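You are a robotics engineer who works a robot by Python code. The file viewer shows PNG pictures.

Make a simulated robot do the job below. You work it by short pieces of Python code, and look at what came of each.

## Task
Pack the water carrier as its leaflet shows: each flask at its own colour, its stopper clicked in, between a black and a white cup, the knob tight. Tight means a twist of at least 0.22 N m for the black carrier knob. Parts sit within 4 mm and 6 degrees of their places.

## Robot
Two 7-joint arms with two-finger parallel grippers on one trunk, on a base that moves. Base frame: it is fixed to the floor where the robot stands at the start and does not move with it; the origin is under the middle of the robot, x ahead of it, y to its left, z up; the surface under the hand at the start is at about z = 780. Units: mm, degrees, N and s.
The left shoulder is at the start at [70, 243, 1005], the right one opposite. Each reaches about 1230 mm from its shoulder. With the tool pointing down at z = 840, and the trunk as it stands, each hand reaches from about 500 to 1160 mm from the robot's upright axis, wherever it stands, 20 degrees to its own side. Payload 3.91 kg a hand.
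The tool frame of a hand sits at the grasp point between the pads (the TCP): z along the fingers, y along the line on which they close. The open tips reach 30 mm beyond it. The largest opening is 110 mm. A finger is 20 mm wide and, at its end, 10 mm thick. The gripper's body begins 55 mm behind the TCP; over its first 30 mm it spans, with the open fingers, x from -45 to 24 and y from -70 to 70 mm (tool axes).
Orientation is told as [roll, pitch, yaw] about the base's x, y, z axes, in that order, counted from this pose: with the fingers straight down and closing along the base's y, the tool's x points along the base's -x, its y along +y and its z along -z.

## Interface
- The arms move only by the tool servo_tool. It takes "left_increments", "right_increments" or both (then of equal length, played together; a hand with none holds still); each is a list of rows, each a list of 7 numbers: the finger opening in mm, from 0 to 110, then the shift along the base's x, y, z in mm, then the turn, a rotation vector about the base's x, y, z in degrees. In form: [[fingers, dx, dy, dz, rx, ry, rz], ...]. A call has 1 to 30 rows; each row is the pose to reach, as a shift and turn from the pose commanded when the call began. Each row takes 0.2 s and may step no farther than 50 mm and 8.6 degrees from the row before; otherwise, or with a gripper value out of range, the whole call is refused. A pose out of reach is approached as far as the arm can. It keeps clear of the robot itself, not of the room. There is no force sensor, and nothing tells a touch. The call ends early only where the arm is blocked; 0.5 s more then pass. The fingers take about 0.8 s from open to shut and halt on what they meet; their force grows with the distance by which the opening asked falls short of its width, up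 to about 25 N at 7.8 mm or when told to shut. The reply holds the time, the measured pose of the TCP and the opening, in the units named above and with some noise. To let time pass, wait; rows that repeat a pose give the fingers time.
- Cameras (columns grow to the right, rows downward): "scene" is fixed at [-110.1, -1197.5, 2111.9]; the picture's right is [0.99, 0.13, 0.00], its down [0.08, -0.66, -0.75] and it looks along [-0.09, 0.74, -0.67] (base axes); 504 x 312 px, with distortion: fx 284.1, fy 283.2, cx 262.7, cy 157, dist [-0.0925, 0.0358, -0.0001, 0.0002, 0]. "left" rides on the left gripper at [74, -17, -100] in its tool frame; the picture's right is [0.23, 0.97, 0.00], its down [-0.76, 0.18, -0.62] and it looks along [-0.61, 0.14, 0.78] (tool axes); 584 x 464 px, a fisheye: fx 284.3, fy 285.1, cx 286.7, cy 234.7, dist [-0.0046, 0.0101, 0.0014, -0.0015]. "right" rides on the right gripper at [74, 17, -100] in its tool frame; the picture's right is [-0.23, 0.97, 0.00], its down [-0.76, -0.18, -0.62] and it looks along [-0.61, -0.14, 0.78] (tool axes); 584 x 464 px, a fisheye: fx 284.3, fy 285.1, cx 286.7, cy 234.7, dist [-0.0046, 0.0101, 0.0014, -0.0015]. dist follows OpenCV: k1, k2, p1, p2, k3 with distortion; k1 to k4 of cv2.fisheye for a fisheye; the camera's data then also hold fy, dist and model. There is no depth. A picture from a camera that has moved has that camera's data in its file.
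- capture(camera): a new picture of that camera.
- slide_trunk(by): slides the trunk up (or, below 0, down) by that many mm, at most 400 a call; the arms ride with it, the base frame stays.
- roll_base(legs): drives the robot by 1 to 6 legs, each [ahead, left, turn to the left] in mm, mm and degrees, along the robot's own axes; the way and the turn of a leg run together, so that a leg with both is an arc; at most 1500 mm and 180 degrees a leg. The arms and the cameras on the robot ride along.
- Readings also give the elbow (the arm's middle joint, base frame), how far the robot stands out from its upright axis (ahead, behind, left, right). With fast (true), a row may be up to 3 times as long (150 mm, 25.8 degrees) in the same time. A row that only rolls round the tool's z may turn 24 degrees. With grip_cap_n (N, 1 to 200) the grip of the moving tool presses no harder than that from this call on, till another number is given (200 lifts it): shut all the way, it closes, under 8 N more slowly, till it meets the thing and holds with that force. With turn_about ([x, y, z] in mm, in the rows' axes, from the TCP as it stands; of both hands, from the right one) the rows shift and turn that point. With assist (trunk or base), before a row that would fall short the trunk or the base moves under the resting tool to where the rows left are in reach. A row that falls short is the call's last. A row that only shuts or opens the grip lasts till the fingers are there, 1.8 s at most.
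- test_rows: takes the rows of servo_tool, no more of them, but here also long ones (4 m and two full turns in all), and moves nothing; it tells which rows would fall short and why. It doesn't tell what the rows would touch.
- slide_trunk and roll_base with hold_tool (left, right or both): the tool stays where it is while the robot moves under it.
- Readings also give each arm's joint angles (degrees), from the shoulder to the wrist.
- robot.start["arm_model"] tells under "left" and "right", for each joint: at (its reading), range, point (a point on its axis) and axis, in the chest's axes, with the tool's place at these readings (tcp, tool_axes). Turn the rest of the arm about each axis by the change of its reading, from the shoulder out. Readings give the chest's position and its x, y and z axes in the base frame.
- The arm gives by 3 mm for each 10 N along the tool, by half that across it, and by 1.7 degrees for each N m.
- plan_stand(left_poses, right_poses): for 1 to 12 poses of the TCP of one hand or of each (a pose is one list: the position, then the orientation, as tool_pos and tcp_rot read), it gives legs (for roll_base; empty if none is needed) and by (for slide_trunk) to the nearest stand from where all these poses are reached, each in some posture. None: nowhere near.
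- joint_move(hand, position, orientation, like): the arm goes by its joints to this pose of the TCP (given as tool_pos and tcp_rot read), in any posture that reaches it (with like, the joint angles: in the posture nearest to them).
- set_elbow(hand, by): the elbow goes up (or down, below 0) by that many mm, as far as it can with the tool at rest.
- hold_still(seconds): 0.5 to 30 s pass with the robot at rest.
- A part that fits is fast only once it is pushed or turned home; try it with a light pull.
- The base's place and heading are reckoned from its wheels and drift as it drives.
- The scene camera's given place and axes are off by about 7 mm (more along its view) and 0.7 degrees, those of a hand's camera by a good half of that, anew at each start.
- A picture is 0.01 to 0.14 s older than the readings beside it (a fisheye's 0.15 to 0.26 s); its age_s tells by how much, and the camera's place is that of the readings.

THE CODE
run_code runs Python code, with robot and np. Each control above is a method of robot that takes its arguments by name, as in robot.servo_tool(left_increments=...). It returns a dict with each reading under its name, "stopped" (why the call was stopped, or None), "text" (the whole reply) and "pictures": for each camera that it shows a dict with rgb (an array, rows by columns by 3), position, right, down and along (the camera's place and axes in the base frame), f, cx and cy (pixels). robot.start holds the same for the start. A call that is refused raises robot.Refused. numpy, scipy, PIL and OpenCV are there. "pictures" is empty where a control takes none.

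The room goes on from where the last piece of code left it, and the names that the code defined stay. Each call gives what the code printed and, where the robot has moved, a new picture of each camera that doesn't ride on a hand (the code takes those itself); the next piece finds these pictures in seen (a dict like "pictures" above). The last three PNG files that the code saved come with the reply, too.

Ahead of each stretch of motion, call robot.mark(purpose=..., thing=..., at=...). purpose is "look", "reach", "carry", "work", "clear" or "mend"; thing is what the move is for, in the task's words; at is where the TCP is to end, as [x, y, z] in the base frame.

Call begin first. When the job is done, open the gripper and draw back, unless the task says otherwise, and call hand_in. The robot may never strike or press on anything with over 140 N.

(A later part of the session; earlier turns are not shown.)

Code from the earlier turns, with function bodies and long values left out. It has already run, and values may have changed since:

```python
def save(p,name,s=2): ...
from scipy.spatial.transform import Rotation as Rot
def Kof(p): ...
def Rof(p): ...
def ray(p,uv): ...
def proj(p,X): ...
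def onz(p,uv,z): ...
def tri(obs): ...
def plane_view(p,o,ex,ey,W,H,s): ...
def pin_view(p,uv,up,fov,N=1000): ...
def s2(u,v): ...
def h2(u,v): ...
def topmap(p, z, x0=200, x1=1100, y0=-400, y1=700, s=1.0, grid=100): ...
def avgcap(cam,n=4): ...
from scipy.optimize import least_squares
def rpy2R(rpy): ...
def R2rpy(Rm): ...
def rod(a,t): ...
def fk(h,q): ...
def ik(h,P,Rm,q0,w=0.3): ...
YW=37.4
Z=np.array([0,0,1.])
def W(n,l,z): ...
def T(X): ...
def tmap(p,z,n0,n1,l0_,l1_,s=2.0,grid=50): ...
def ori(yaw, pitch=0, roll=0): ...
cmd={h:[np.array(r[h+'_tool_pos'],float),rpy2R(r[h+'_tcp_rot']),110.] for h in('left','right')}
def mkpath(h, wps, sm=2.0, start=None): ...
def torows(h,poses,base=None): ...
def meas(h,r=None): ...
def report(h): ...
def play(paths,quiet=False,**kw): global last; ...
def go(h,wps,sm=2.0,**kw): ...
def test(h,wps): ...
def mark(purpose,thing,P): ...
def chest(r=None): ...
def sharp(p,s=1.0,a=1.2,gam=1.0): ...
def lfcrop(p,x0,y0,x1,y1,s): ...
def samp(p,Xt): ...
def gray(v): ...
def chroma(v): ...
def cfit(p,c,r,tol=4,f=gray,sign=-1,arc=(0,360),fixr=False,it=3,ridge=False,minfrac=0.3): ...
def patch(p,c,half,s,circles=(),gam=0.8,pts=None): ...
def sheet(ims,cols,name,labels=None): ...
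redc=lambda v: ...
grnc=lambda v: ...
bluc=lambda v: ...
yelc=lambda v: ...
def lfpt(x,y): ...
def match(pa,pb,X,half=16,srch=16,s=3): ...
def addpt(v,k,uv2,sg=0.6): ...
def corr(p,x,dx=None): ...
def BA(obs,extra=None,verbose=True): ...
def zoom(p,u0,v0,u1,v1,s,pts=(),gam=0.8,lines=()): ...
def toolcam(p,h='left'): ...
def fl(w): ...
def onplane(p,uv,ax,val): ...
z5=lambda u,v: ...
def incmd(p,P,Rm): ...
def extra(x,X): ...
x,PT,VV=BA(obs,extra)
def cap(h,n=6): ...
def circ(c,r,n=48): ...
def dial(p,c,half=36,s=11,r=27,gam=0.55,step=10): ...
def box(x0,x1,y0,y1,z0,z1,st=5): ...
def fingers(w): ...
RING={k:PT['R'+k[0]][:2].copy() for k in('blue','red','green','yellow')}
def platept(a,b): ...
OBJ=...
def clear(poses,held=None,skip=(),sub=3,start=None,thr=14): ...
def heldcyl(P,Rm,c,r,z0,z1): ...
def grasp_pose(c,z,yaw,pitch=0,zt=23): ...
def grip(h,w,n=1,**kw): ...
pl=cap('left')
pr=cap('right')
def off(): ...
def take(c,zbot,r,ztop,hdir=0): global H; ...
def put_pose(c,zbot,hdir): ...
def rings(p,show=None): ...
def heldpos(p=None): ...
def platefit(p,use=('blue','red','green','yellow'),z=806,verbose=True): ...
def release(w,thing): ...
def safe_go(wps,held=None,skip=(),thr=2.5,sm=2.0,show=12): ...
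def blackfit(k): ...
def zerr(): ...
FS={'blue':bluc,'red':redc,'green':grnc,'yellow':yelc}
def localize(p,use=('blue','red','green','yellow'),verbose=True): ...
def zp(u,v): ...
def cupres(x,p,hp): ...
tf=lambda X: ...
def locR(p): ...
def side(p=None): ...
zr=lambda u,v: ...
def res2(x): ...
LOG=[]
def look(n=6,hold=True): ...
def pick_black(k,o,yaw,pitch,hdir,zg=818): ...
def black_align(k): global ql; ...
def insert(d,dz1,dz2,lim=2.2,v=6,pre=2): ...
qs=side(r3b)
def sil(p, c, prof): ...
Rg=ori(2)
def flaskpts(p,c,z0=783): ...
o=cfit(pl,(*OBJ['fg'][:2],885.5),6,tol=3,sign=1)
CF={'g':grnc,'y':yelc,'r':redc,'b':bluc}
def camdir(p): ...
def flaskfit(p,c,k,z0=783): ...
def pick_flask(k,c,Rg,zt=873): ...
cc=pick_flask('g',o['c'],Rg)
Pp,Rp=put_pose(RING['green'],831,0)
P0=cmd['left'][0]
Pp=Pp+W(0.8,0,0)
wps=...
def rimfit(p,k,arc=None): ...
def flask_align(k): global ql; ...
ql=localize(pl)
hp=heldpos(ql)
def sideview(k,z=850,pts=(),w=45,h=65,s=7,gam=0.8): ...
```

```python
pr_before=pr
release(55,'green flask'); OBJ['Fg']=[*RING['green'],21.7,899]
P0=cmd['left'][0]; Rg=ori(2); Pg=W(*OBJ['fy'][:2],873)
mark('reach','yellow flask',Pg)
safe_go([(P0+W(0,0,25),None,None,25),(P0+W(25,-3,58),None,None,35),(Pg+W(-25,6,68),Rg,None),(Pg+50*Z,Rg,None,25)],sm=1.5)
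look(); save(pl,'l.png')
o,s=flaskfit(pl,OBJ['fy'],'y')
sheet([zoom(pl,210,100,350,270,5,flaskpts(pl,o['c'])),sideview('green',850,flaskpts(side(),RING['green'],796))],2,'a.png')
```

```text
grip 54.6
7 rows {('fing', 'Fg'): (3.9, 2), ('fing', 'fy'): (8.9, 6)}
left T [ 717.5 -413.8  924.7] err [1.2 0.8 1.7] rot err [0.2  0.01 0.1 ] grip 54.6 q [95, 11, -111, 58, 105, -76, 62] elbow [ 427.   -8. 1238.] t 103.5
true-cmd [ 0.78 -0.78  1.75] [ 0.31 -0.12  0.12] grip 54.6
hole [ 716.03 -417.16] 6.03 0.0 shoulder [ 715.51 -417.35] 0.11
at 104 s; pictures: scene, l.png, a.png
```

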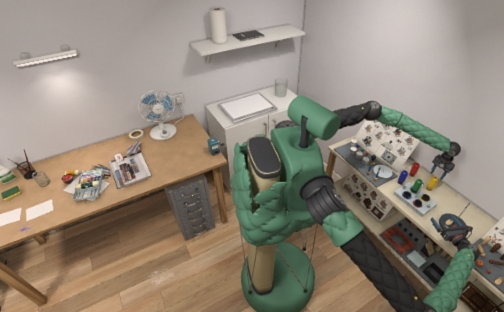

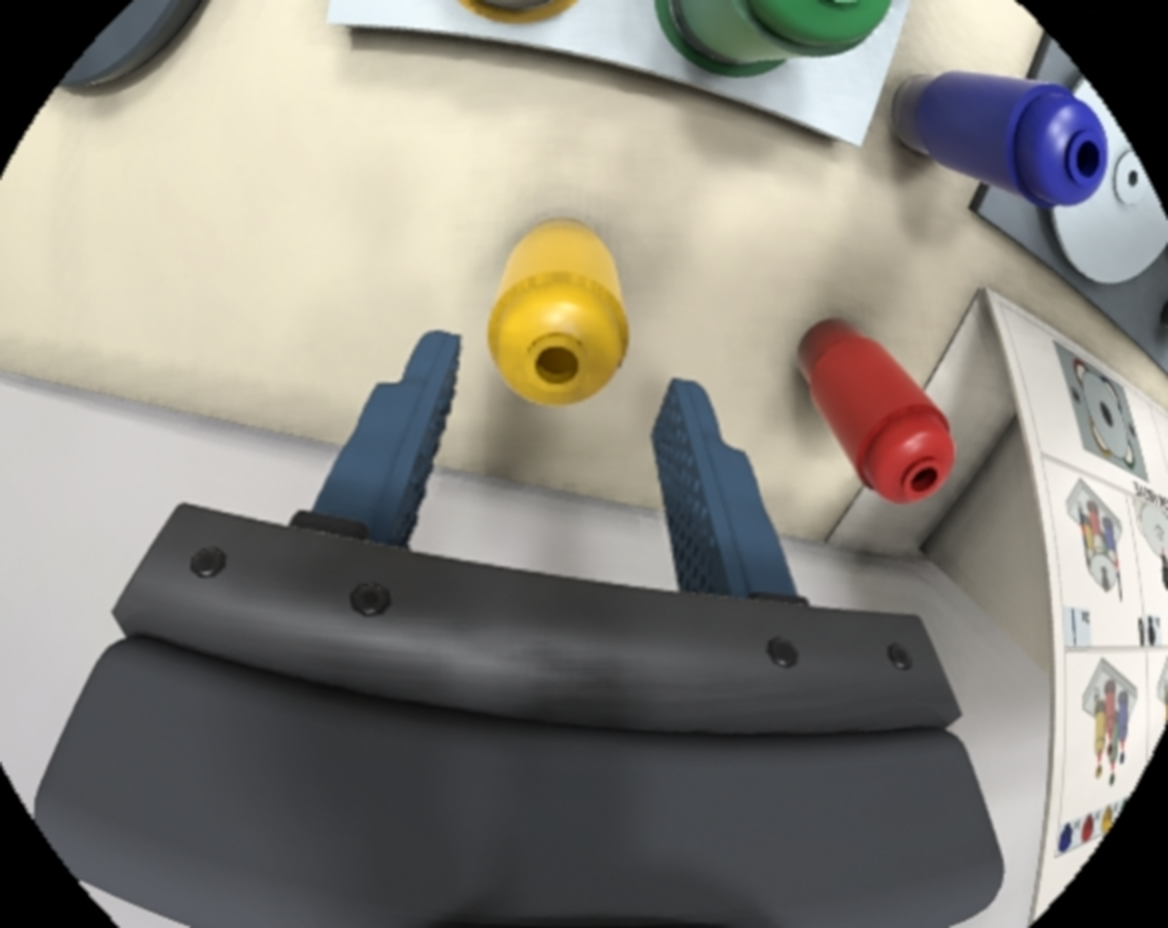

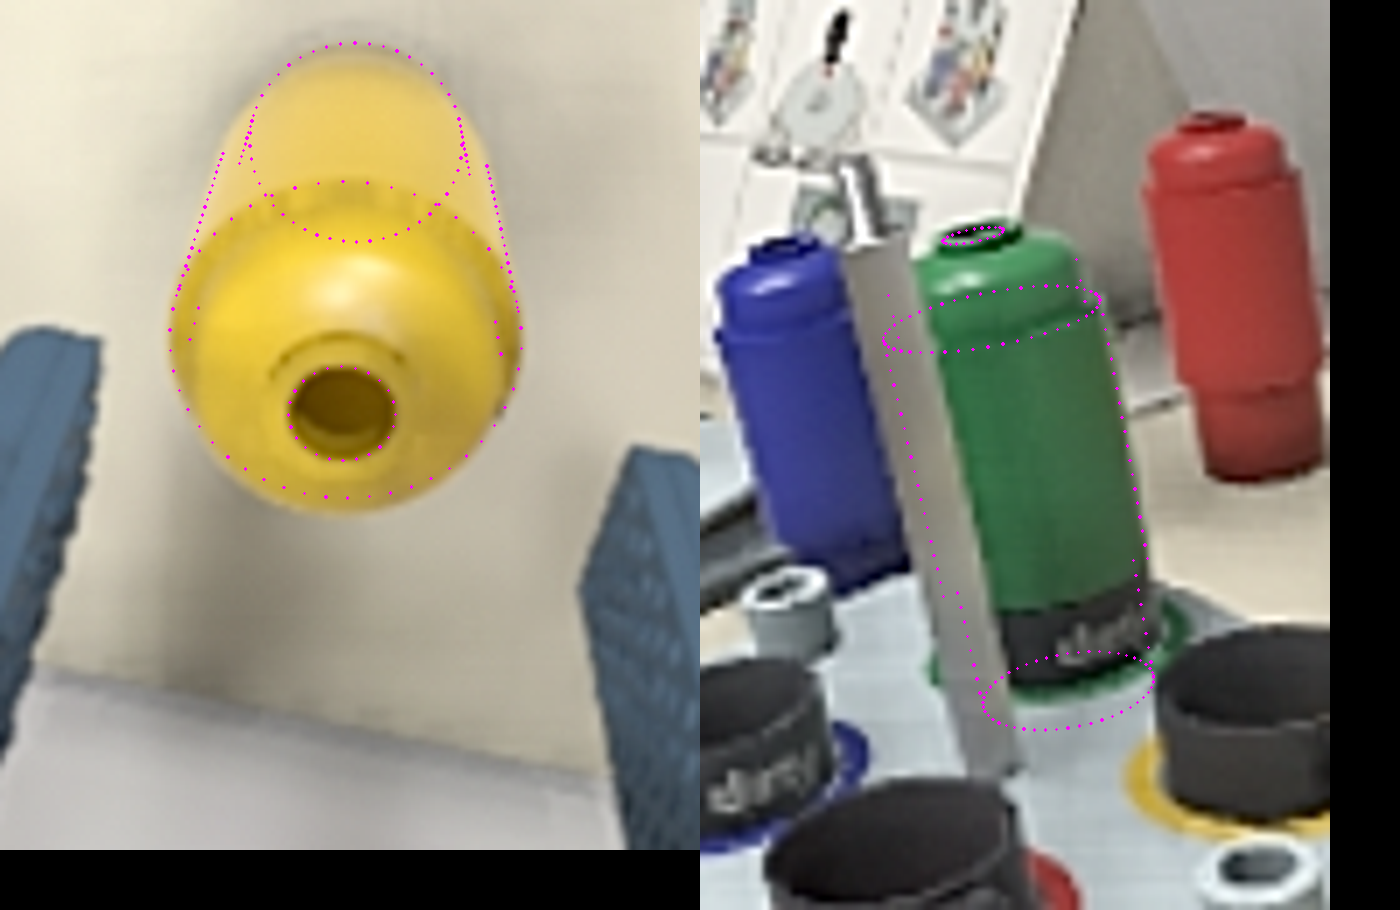

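```python
cc=pick_flask('y',(o['c']+s['c'])/2,Rg)
Pp,Rp=put_pose(RING['yellow'],831,-10); P0=cmd['left'][0]; Pp=Pp+W(0.8,0,0)
wps=[(P0+W(0,0,30),None,None,20),(P0+W(-25,-12,66),None,None,35),(Pp+W(10,0,22),Rp,None,35),(Pp+W(0,0,12),Rp,None,20),(Pp,Rp,None,12)]
mark('carry','yellow flask',Pp-34*Z)
safe_go(wps,H['cyl'],sm=1.5); look()
d,hp=flask_align('yellow'); save(pl,'l.png')
```

```text
left T [ 714.8 -416.1  873.3] err [-0.2 -0.1  0.3] rot err [ 0.2  -0.09  0.1 ] grip 54.6 q [92, 10, -112, 57, 104, -73, 62] elbow [ 426.  -14. 1211.] t 105.2
true-cmd [ 0.45 -0.35  1.6 ] [ 0.16 -0.04  0.15] grip 54.6
hole [ 714.98 -417.24] 5.96 0.01 shoulder [ 714.86 -417.43] 0.17
grip 42.1
true-cmd [ 0.39 -0.21  1.28] [0.23 0.08 0.15] grip 42.1
hole [ 716.1 -416.4] 6.04 0.01 shoulder [ 715.14 -416.37] 0.27
in hand [-0.37 -0.58 91.27]
9 rows {('held', 'ky'): (5.9, 8)}
left T [ 595.3 -461.6  922. ] err [ 0.4  0.3 -0.3] rot err [-0.14  0.42 -0.1 ] grip 42.1 q [97, 12, -112, 75, 103, -72, 67] elbow [ 427.   -0. 1264.] t 108.9
true-cmd [0.5  0.2  1.24] [-0.04  0.29  0.02] grip 42.1
 localize [-0.65  0.35 -0.36] [ 0.06 -0.01 -0.02] dr 0.11 n 195 mad 0.1 tool-cmd [-0.13  0.63  0.9 ]
d [-0.23 -0.65] z 831.9
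foot edge [-0.31 -0.62  0.  ] 0.08
hole [ 595.58 -461.57] 6.01 0.0 shoulder [ 594.92 -461.69] 0.17
top [0.92 0.3 ] [0.26 0.18]
at 109 s; pictures: scene, a.png, l.png
```

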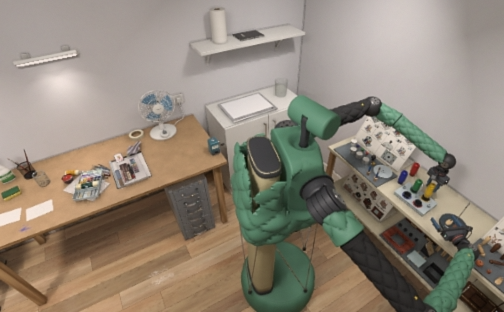

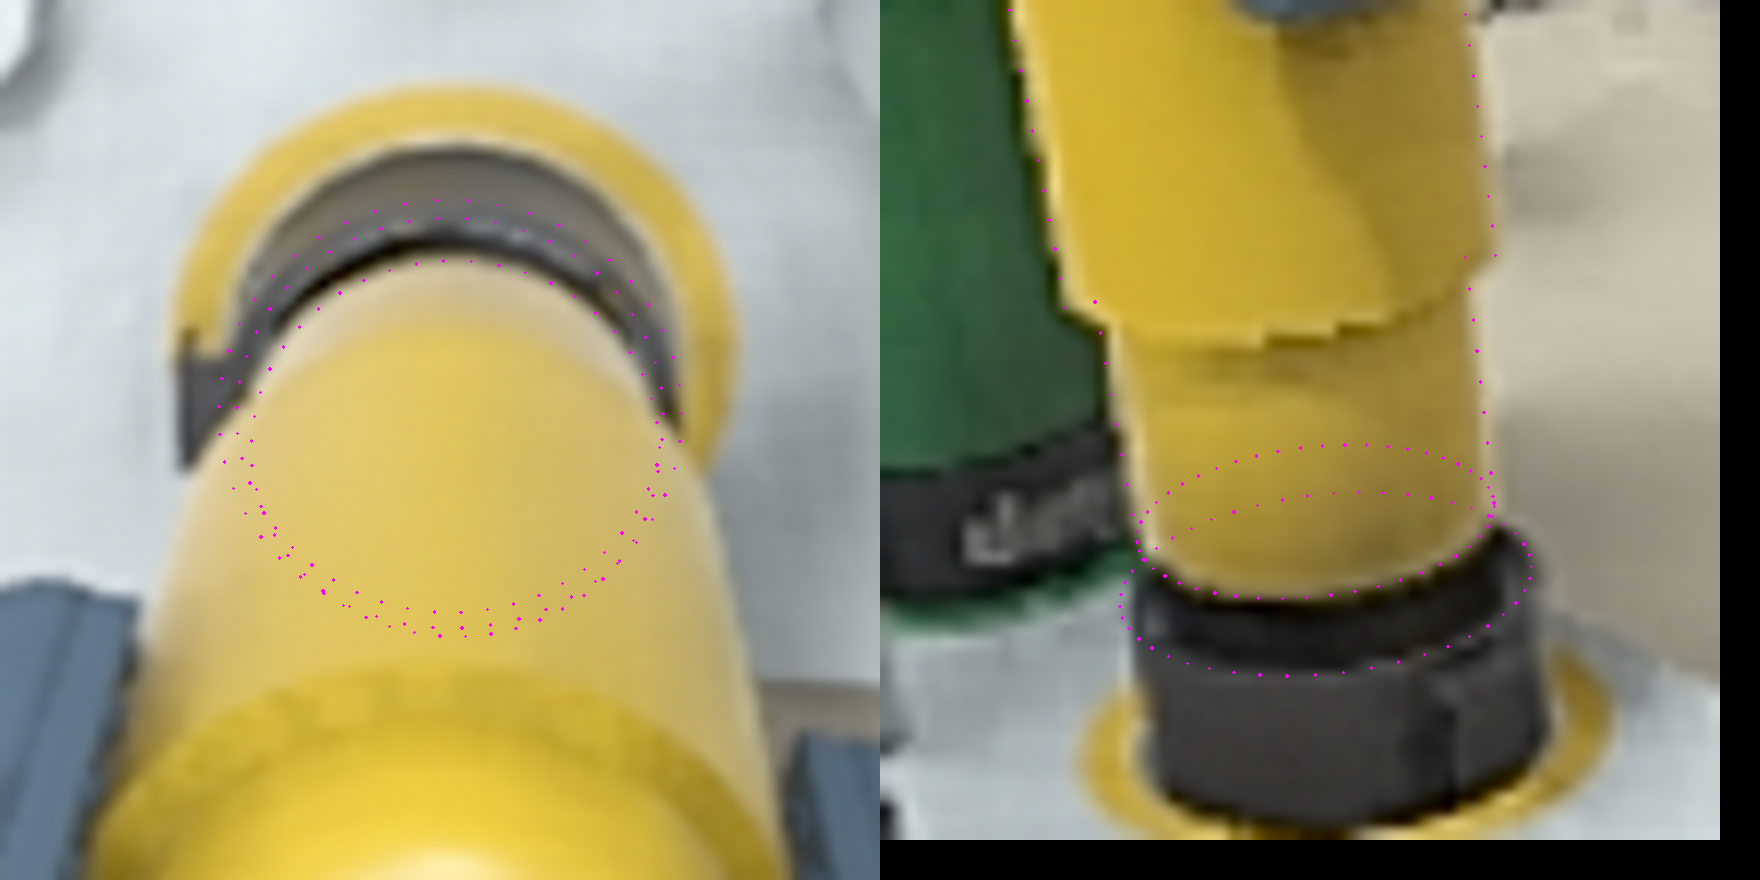

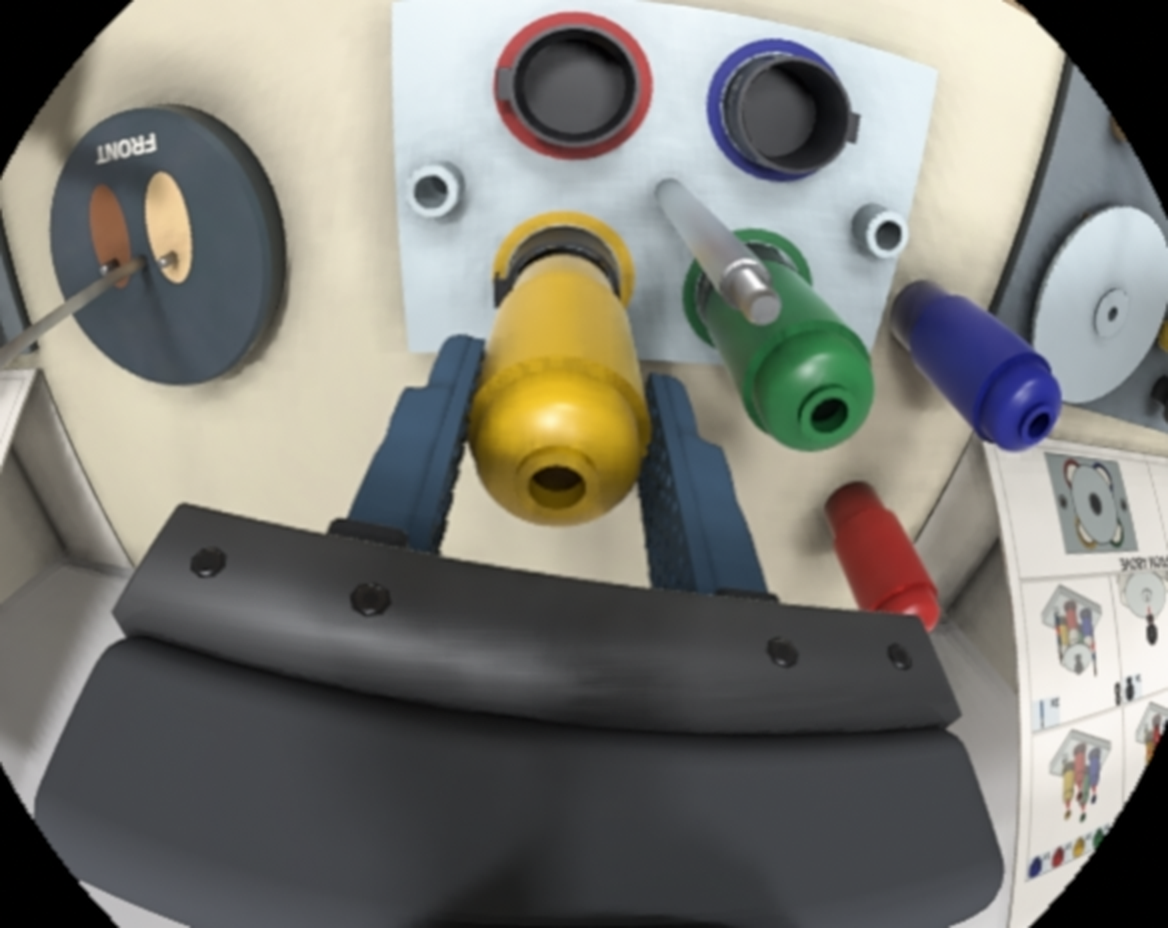

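```python
insert(np.array([0.6,-0.2]),hp[2]-819,hp[2]-796.3,v=7)
look(); ql=localize(pl); hp=heldpos(ql); print(hp.round(2),RING['yellow'])
sheet([zoom(ql,210,110,350,280,5,flaskpts(ql,hp,hp[2]),gam=0.8),sideview('yellow',850,flaskpts(side(),RING['yellow'],796.5))],2,'a.png')
# plan the red flask: it stands near the leaflet's side
OBJ['Fy']=[*RING['yellow'],21.7,899]
X,e=tri([(LOG[-5]['l'],h2(924,478)),(qs,h2(666,122)),(VV['r0'],h2(922,179))]); print(T(X),e)
for yaw,roll in[(2,0),(30,0),(60,0),(80,0),(-30,0)]:
    Pg=W(*OBJ['fr'][:2],873); print(yaw,clear([[Pg,ori(yaw),54.]],start=[Pg+80*Z,ori(yaw),54.],thr=40))
```

```text
left T [ 595.7 -461.8  910. ] err [0.2 0.3 0.6] rot err [-0.14  0.42 -0.1 ] grip 42.1 q [96, 11, -112, 74, 102, -72, 67] elbow [ 430.   -5. 1254.] t 110.4
left T [ 595.9 -461.5  886.3] err [ 0.3  0.6 -0.4] rot err [-0.14  0.42 -0.1 ] grip 42.1 q [95, 11, -112, 74, 101, -71, 67] elbow [ 427.   -4. 1241.] t 111.6
true-cmd [-0.16  0.12  0.77] [-0.04  0.26  0.03] grip 42.1
 localize [-0.46  0.04  0.19] [ 0.07 -0.05 -0.02] dr 0.15 n 186 mad 0.07 tool-cmd [-0.52  0.25  1.04]
[ 594.98 -462.43  796.44] [ 594.43389359 -462.51871275]
[ 722.17882254 -272.87943482  885.00238442] [array([1.4, 1.3]), array([0.3, 0.3]), array([-0.7, -0.1])]
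2 {('body', 'leaflet'): (-30.0, 0), ('fing', 'fr'): (5.0, 0)}
30 {('body', 'leaflet'): (-3.1, 0), ('fing', 'fr'): (5.0, 0)}
60 {('body', 'wall'): (38.1, 0), ('fing', 'fr'): (5.0, 0), ('body', 'leaflet'): (32.4, 0)}
80 {('fing', 'fr'): (5.0, 0)}
-30 {('body', 'leaflet'): (-13.4, 0), ('fing', 'fr'): (5.0, 0)}
at 112 s; pictures: scene, a.png
```

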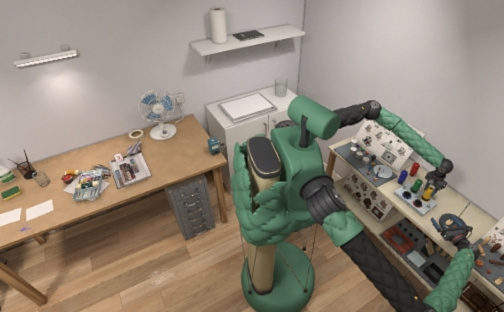

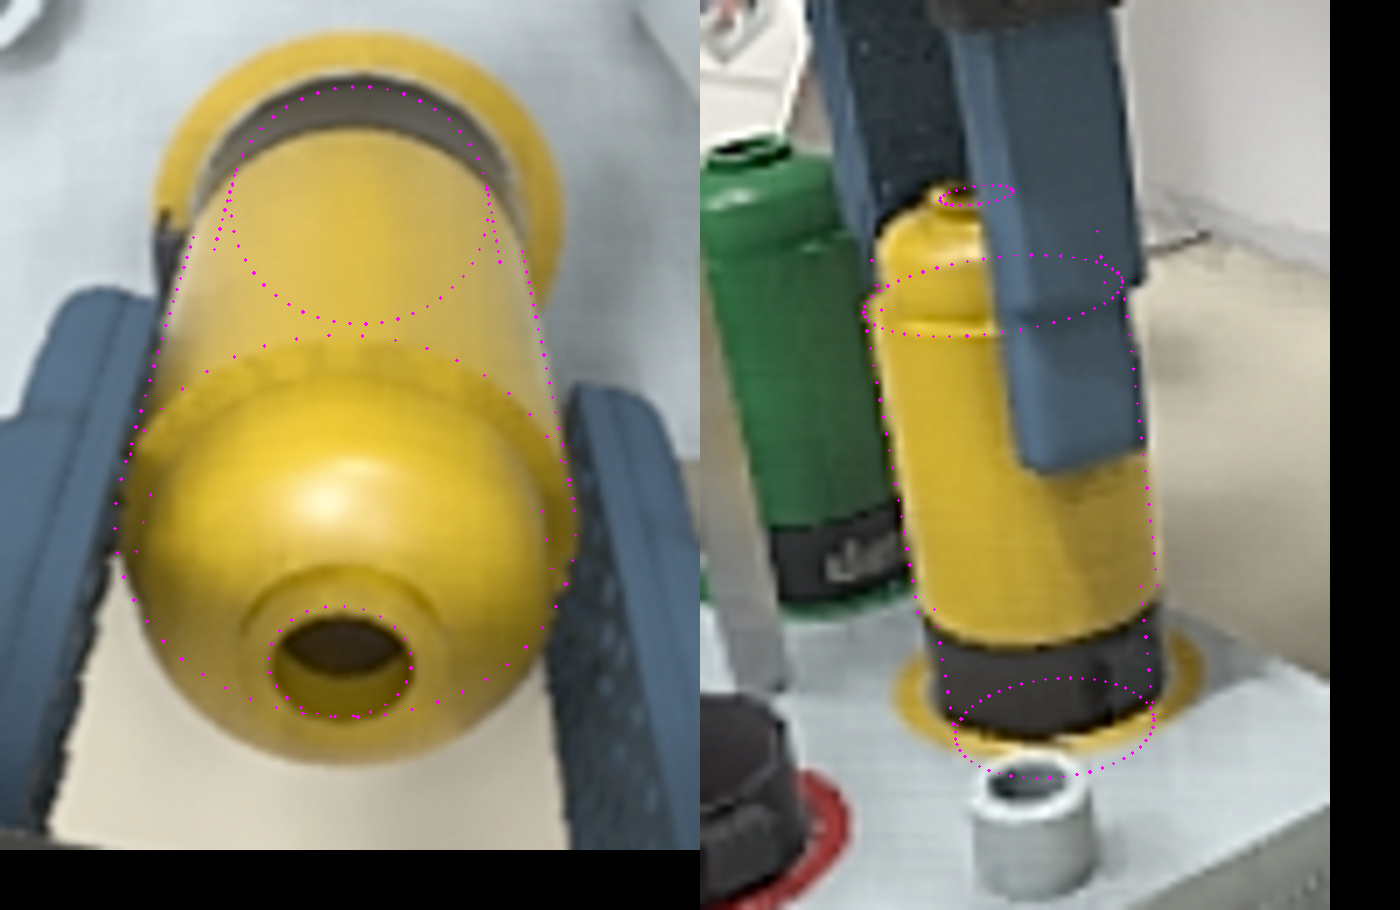

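```python
print(T(onz(LOG[-5]['l'],h2(984,289),785)),T(onz(LOG[-5]['l'],h2(831,540),783)))
OBJ['fr'][:2]=[722.2,-272.8]
release(55,'yellow flask')
P0=cmd['left'][0]; Rg=ori(85); Pg=W(*OBJ['fr'][:2],873)
mark('reach','red flask',Pg)
wps=[(P0+W(0,0,25),None,None,25),(P0+W(15,5,68),ori(0),None,35),(W(700,-340,955),ori(70),None),(Pg+W(0,-4,72),Rg,None,35),(Pg+50*Z,Rg,None,25)]
test('left',wps+[(Pg,Rg,None)])
safe_go(wps,sm=1.5,show=30)
look(); save(pl,'l.png')
o,s=flaskfit(pl,OBJ['fr'],'r')
sheet([zoom(pl,210,100,350,270,5,flaskpts(pl,o['c'])),sideview('yellow',870,flaskpts(side(),RING['yellow'],796.5),w=60,h=80,s=6)],2,'a.png')
```

```text
[ 655.46490494 -204.37442812  785.        ] [ 843.2026084  -200.28467336  783.        ]
grip 55.3
every row is in reach
15 rows {('body', 'stud'): (25.3, 0), ('fing', 'post'): (27.6, 0), ('fing', 'Fg'): (7.7, 1), ('fing', 'Fy'): (2.1, 2), ('fing', 'fr'): (8.9, 14)}
Traceback (most recent call last):
  File "code56", line 9, in <module>
    safe_go(wps,sm=1.5,show=30)
    ~~~~~~~^^^^^^^^^^^^^^^^^^^^
  File "code30", line 11, in safe_go
    if cl and min(v[0] for v in cl.values())<thr: raise RuntimeError('too close')
                                                  ^^^^^^^^^^^^^^^^^^^^^^^^^^^^^^^
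RuntimeError: too close
at 113 s; pictures: scene
```

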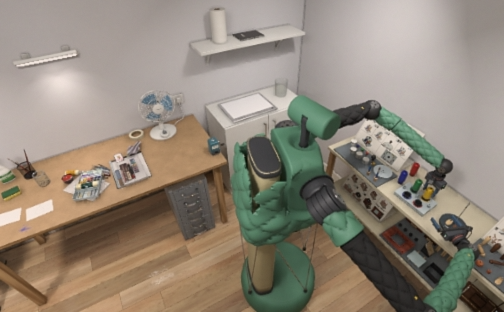

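```python
wps=[(P0+W(0,0,45),None,None,25),(P0+W(20,10,75),ori(5),None,35),(W(700,-340,958),ori(70),None),(Pg+W(0,-4,72),Rg,None,35),(Pg+50*Z,Rg,None,25)]
safe_go(wps,sm=1.5,show=30)
look(); save(pl,'l.png')
o,s=flaskfit(pl,OBJ['fr'],'r')
sheet([zoom(pl,210,100,350,270,5,flaskpts(pl,o['c'])),sideview('yellow',870,flaskpts(side(),RING['yellow'],796.5),w=60,h=80,s=6)],2,'a.png')
```

```text
16 rows {('body', 'stud'): (25.1, 0), ('fing', 'post'): (27.6, 0), ('fing', 'Fg'): (8.0, 1), ('fing', 'Fy'): (3.9, 2), ('fing', 'fr'): (8.9, 15)}
left T [ 722.2 -272.2  923.3] err [-0.   0.6  0.3] rot err [-0.08  0.21  0.2 ] grip 55.3 q [101, 23, -120, 71, 109, -69, 143] elbow [ 426.  113. 1286.] t 116.8
true-cmd [-0.2   1.85  1.  ] [0.15 0.03 0.18] grip 55.3
hole [ 723.37 -273.76] 5.92 0.01 shoulder [ 723.38 -273.93] 0.12
at 117 s; pictures: scene, l.png, a.png
```

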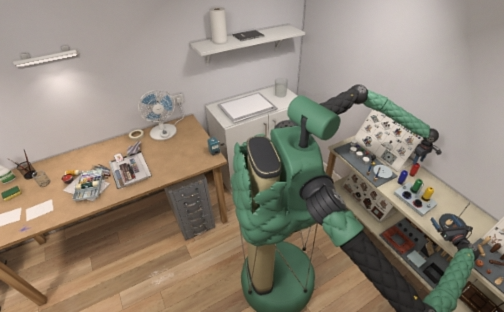

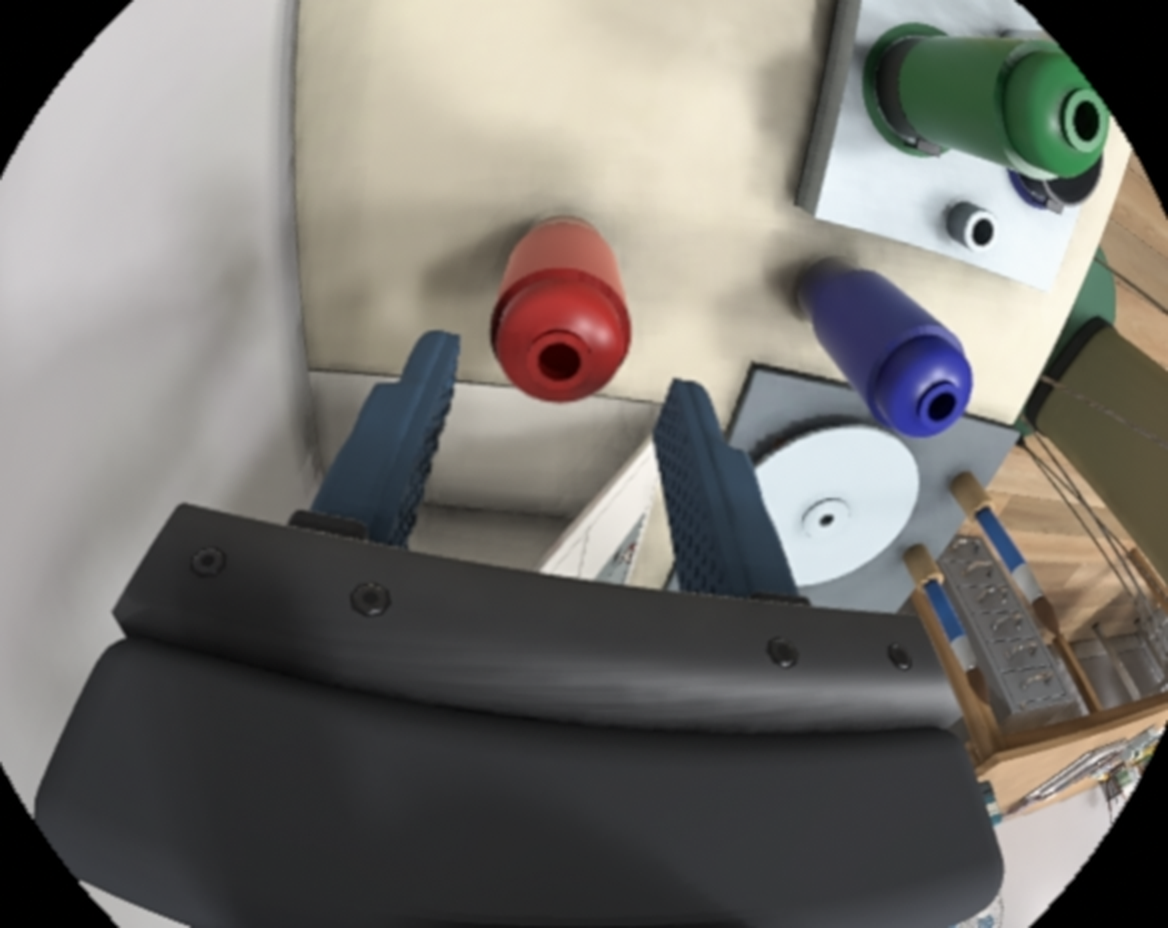

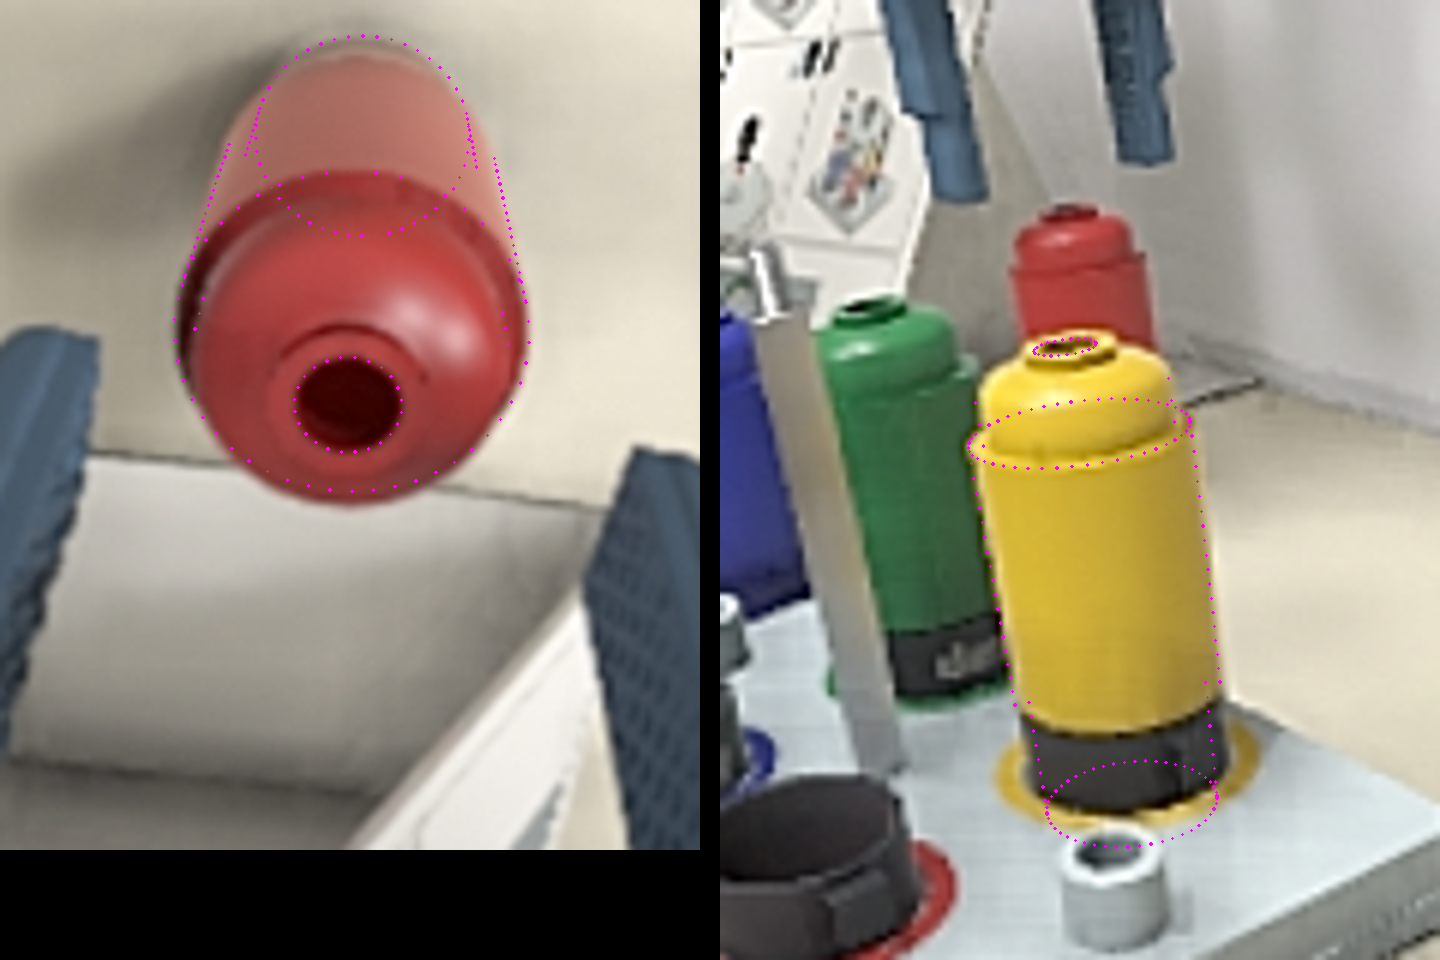

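```python
cc=pick_flask('r',(o['c']+s['c'])/2,Rg)
Pp,Rp=put_pose(RING['red'],831,-70); P0=cmd['left'][0]; Pp=Pp+W(0.5,0,0)
wps=[(P0+W(0,-2,40),None,None,22),(P0+W(-20,-30,140),ori(75),None),(W(600,-410,1045),ori(40),None),(Pp+W(0,0,115),Rp,None),(Pp+W(0,0,25),Rp,None,35),(Pp,Rp,None,14)]
mark('carry','red flask',Pp-34*Z)
safe_go(wps,H['cyl'],sm=1.8,show=25); look()
d,hp=flask_align('red'); save(pl,'l.png')
```

```text
left T [ 722.4 -275.6  871.9] err [-0.7  0.  -1.1] rot err [-0.08  0.21  0.1 ] grip 55.3 q [98, 22, -121, 70, 107, -67, 142] elbow [ 431.  102. 1257.] t 118.5
true-cmd [-0.95  0.91  1.56] [-0.04  0.09  0.08] grip 55.3
hole [ 722.72 -274.02] 6.0 0.0 shoulder [ 722.9  -274.44] 0.11
grip 42.3
true-cmd [-0.58  1.05  1.25] [0.16 0.22 0.18] grip 42.3
hole [ 722.74 -273.16] 6.04 0.09 shoulder [ 722.76 -273.87] 0.19
in hand [-0.87 -0.54 91.26]
18 rows {('held', 'stud'): (20.3, 12), ('held', 'post'): (24.6, 13), ('held', 'kr'): (5.9, 17)}
left T [ 515.6 -465.1  922.2] err [-0.6 -0.2 -0.1] rot err [-0.1   0.39  0.1 ] grip 42.3 q [101, 12, -114, 86, 102, -69, 100] elbow [ 425.    5. 1286.] t 124.0
true-cmd [-0.66 -0.32  0.97] [-0.09  0.27  0.05] grip 42.3
 localize [6.54 4.69 2.62] [-0.93  1.83 -0.23] dr 0.07 n 121 mad 0.22 tool-cmd [2.68 2.42 0.94]
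d [ 0.17 -0.8 ] z 832.0
foot edge [-0.26 -0.27  0.  ] 0.16
hole [ 516.   -464.36] 6.01 0.17 shoulder [ 515.47 -465.56] 0.35
top [-0.52  0.07] [-1.04 -1.13]
at 125 s; pictures: scene, a.png, l.png
```

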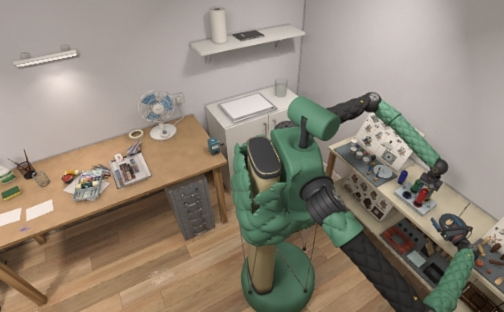

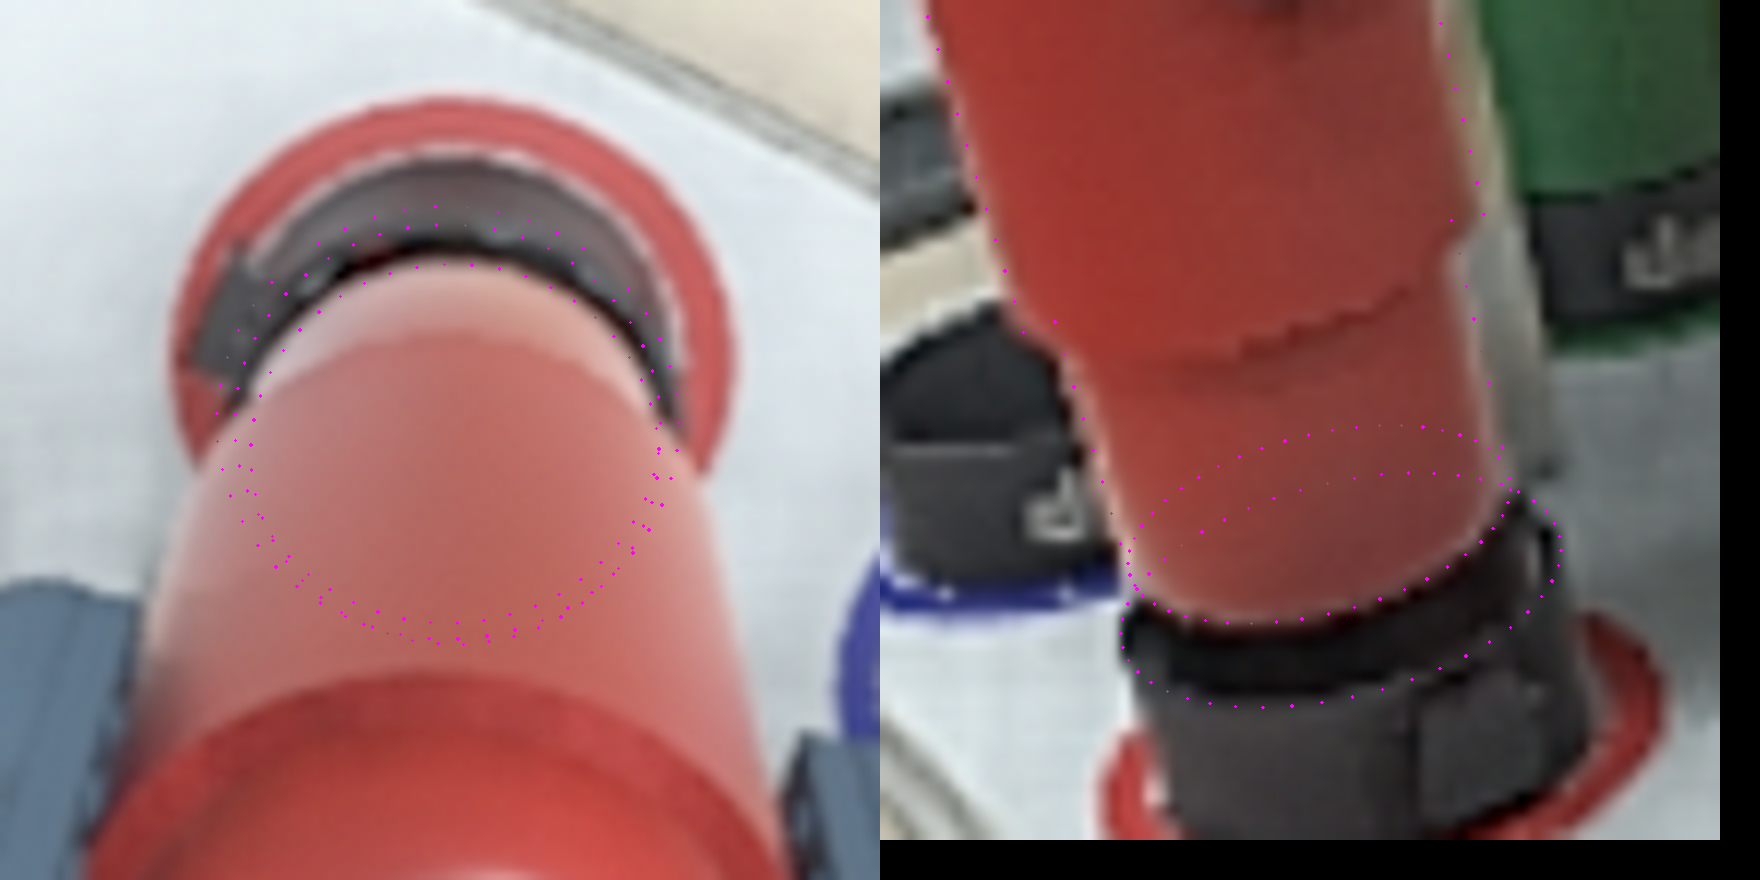

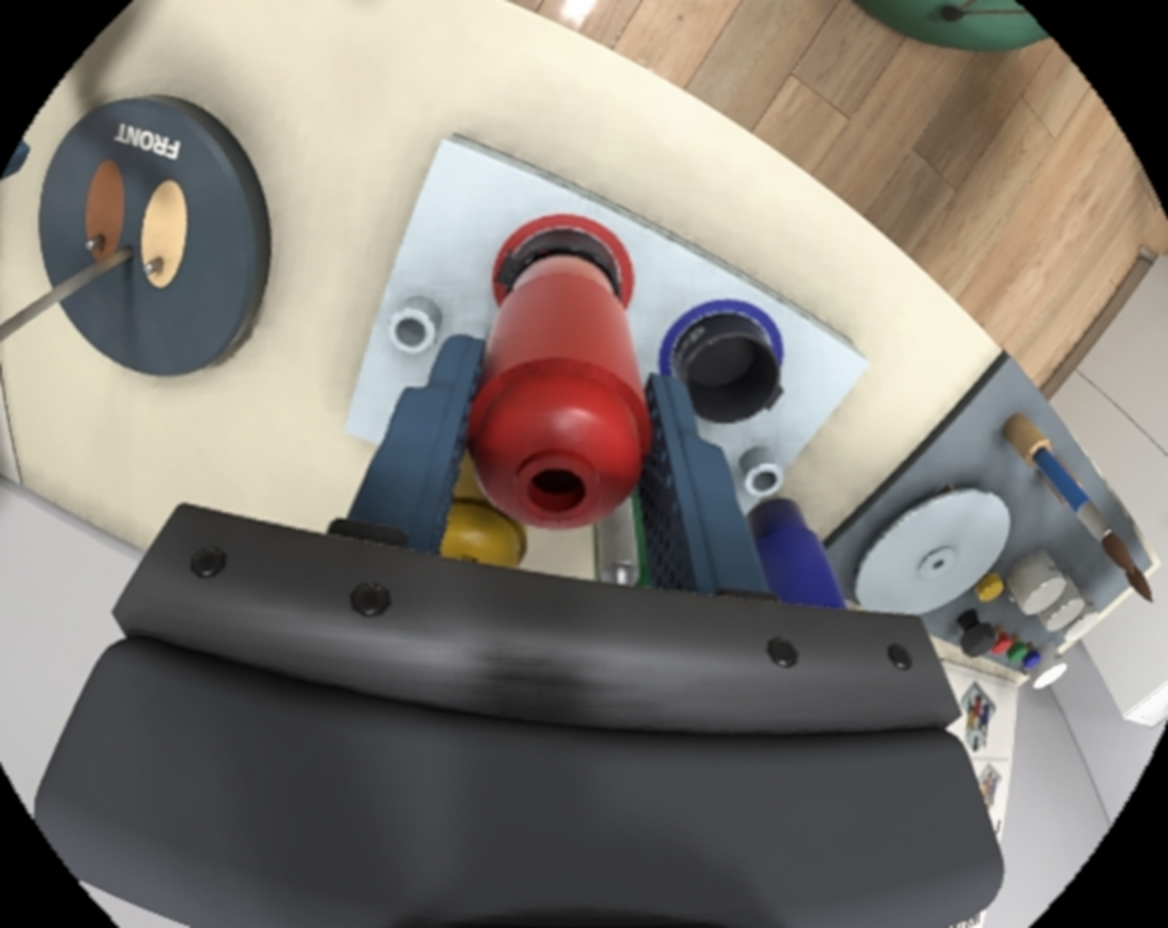

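```python
def localize(p,use=None,verbose=True):
    UV=[];C=[];used=[]
    for k in use or FS:
        o=cfit(p,(*RING[k],806),28.5,tol=3.5,f=FS[k],sign=-1,minfrac=0.6,fixr=True)
        if o is None or np.linalg.norm(o['c'][:2]-RING[k])>4: continue
        pts=o['pts']; u=(pts-o['c'][:2]); rr=np.linalg.norm(u,axis=1); u/=rr[:,None]
        cin=samp(p,np.c_[pts-2.2*u,np.full(len(pts),806)]); cout=samp(p,np.c_[pts+2.5*u,np.full(len(pts),806)])
        good=(np.abs(rr-28.5)<1.0)&(FS[k](cin)>22)&(chroma(cout)<40)&(gray(cout)>gray(cin))&(gray(cout)>90)
        if good.sum()>=10:
            UV+=[proj(p,W(*q,806)) for q in pts[good]]; C+=[RING[k]]*good.sum(); used.append((k[0],int(good.sum())))
    UV=np.array(UV);C=np.array(C); D=ray(p,UV)
    def f(x):
        d=Rot.from_rotvec(x[3:6],degrees=True).apply(D); o=p['position']+x[:3]
        X=T(o+d*((806-o[2])/d[:,2])[:,None])
        return np.r_[(np.linalg.norm(X[:,:2]-C,axis=1)-28.65-x[6])/0.5,x[:3]/[2,2,1.0],x[3:5]/0.12,x[5]/0.2,x[6]/0.1]
    s=least_squares(f,np.zeros(7),loss='linear'); x=s.x
    q=corr(p,np.zeros(6),x[:6]); dR=Rot.from_rotvec(x[3:6],degrees=True).as_matrix()
    q['tR']=dR@p['tR']; q['tP']=q['position']+dR@(p['tP']-p['position'])
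    if verbose: print(' localize',used,T(x[:3]).round(2),T(x[3:6]).round(2),'dr',x[6].round(2),'mad',(np.median(np.abs(s.fun[:-7]))*.5).round(2),'tool-cmd',T(q['tP']-cmd['left'][0]).round(2))
    return q
d,hp=flask_align('red')
pyl=localize(LOG[-7]['l']); print(LOG[-7]['t'])
CUP={}
for k in('red','blue'):
    o_=cfit(pyl,(*RING[k],824),20.8,tol=2,sign=1,ridge=True); print(k,o_['c'][:2]-RING[k],o_['r'],o_['mad']); CUP[k]=o_['c'][:2]-RING[k]
```

```text
localize [('b', 39), ('r', 45)] [ 0.03  0.76 -0.15] [0.02 0.01 0.09] dr -0.03 mad 0.07 tool-cmd [-0.7   0.58  0.82]
d [ 0.66 -0.46] z 831.8
foot edge [-0.43 -0.42  0.  ] 0.16
hole [ 517.07 -464.05] 6.03 0.09 shoulder [ 516.2 -464.3] 0.24
top [1.05 0.72] [0.18 0.47]
 localize [('g', 26), ('y', 14)] [-1.09  0.17  0.07] [-0.    0.01 -0.13] dr -0.01 mad 0.12 tool-cmd [198.09  48.74 -47.92]
106.7
red [-0.65029444 -0.38001306] 20.80472342900469 0.4664909998398361
blue [-0.12736493  1.16696463] 20.62693624963422 0.5140891937435903
at 125 s; pictures: a.png
```

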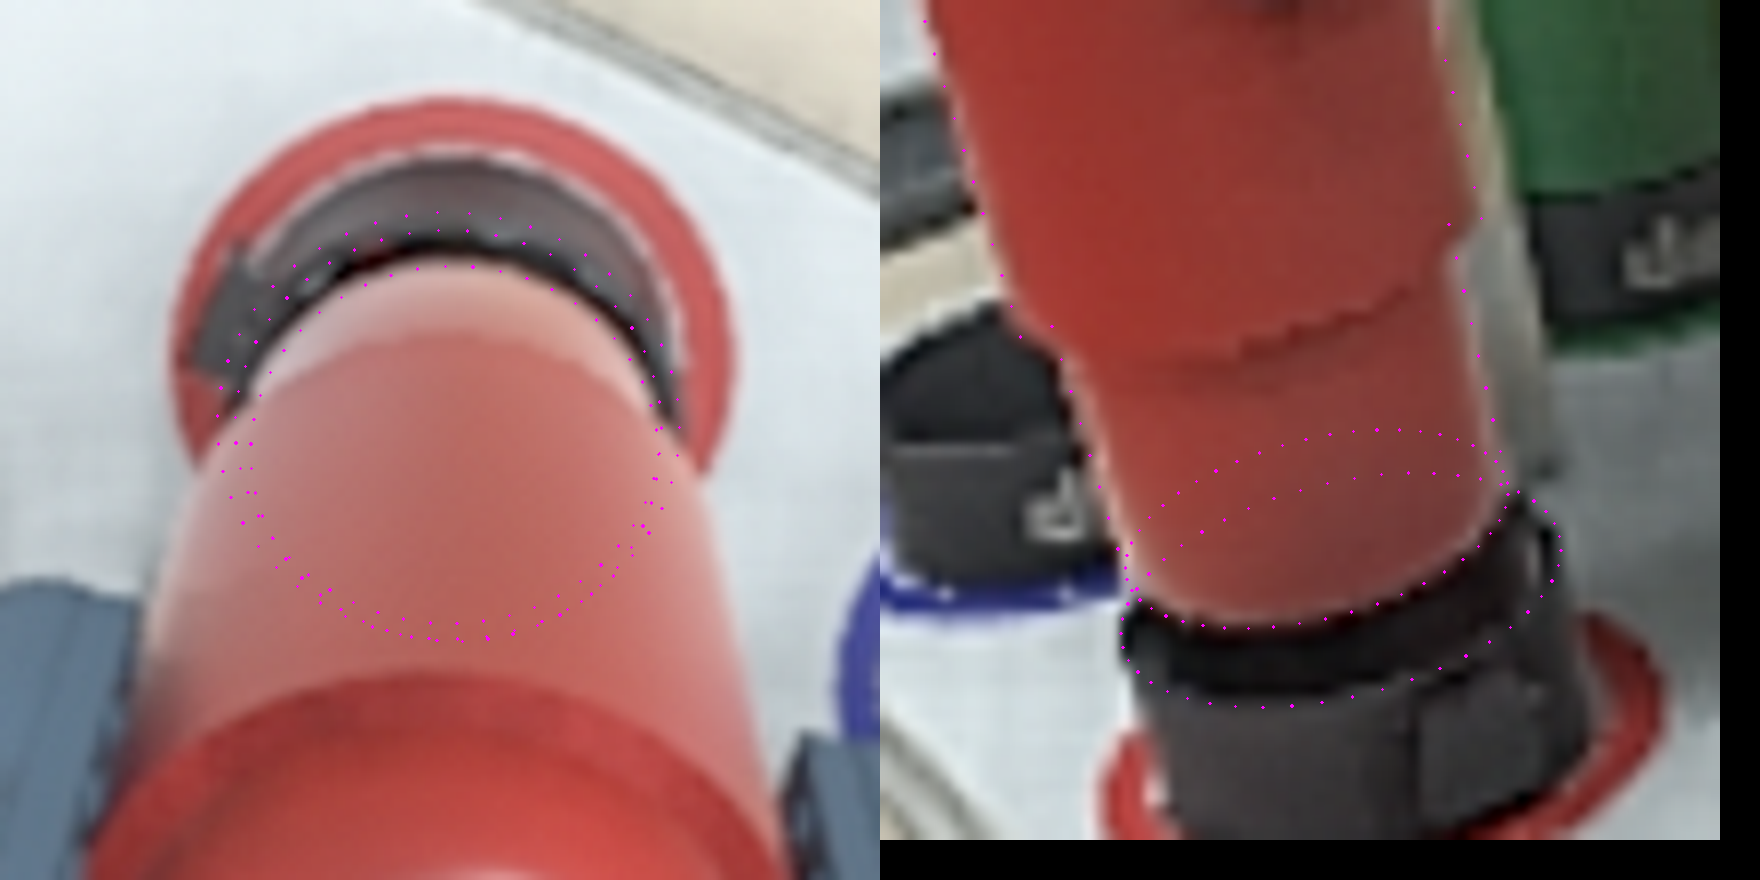

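```python
e=[e for e in LOG if abs(e['t']-112)<0.6][0]; pyl=localize(e['l'])
for k in('red','blue'):
    o_=cfit(pyl,(*RING[k],824.5),20.8,tol=2,sign=1,ridge=True); print(k,o_['c'][:2]-RING[k],o_['r'],o_['mad']); CUP[k]=o_['c'][:2]-RING[k]
assert np.abs(CUP['red']).max()<0.9
insert(np.array([0.9,-0.2])+CUP['red'],hp[2]-819,hp[2]-796.3,v=7)
look(); ql=localize(pl); hp=heldpos(ql); print(hp.round(2),RING['red'])
sheet([zoom(ql,210,110,350,280,5,flaskpts(ql,hp,hp[2]),gam=0.8),sideview('red',850,flaskpts(side(),RING['red'],796.5))],2,'a.png')
```

```text
localize [('b', 48), ('r', 58), ('g', 38), ('y', 40)] [-0.39  0.14  0.24] [ 0.04 -0.03 -0.02] dr 0.0 mad 0.07 tool-cmd [ 78.86   3.15 -34.52]
red [0.04301882 0.51292664] 20.82070100043747 0.004716329202990366
blue [0.50229316 0.75646431] 21.68807725239983 0.23003515347483727
left T [ 516.7 -463.2  909.6] err [-0.5  1.4  0.2] rot err [-0.1   0.39  0.1 ] grip 42.3 q [100, 12, -114, 85, 102, -69, 100] elbow [ 425.    4. 1279.] t 125.4
left T [ 516.8 -463.1  886.7] err [-0.4  1.5 -0. ] rot err [-0.1   0.39  0.1 ] grip 42.3 q [98, 12, -114, 85, 100, -68, 100] elbow [ 429.    4. 1264.] t 126.6
true-cmd [-0.76  0.48  0.29] [-0.06  0.28  0.18] grip 42.3
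 localize [('b', 33), ('r', 41)] [0.11 0.39 0.73] [0.03 0.   0.04] dr 0.02 mad 0.06 tool-cmd [-0.67  0.96  1.03]
[ 517.   -464.01  796.51] [ 516.68128725 -465.23389359]
at 127 s; pictures: scene, a.png
```

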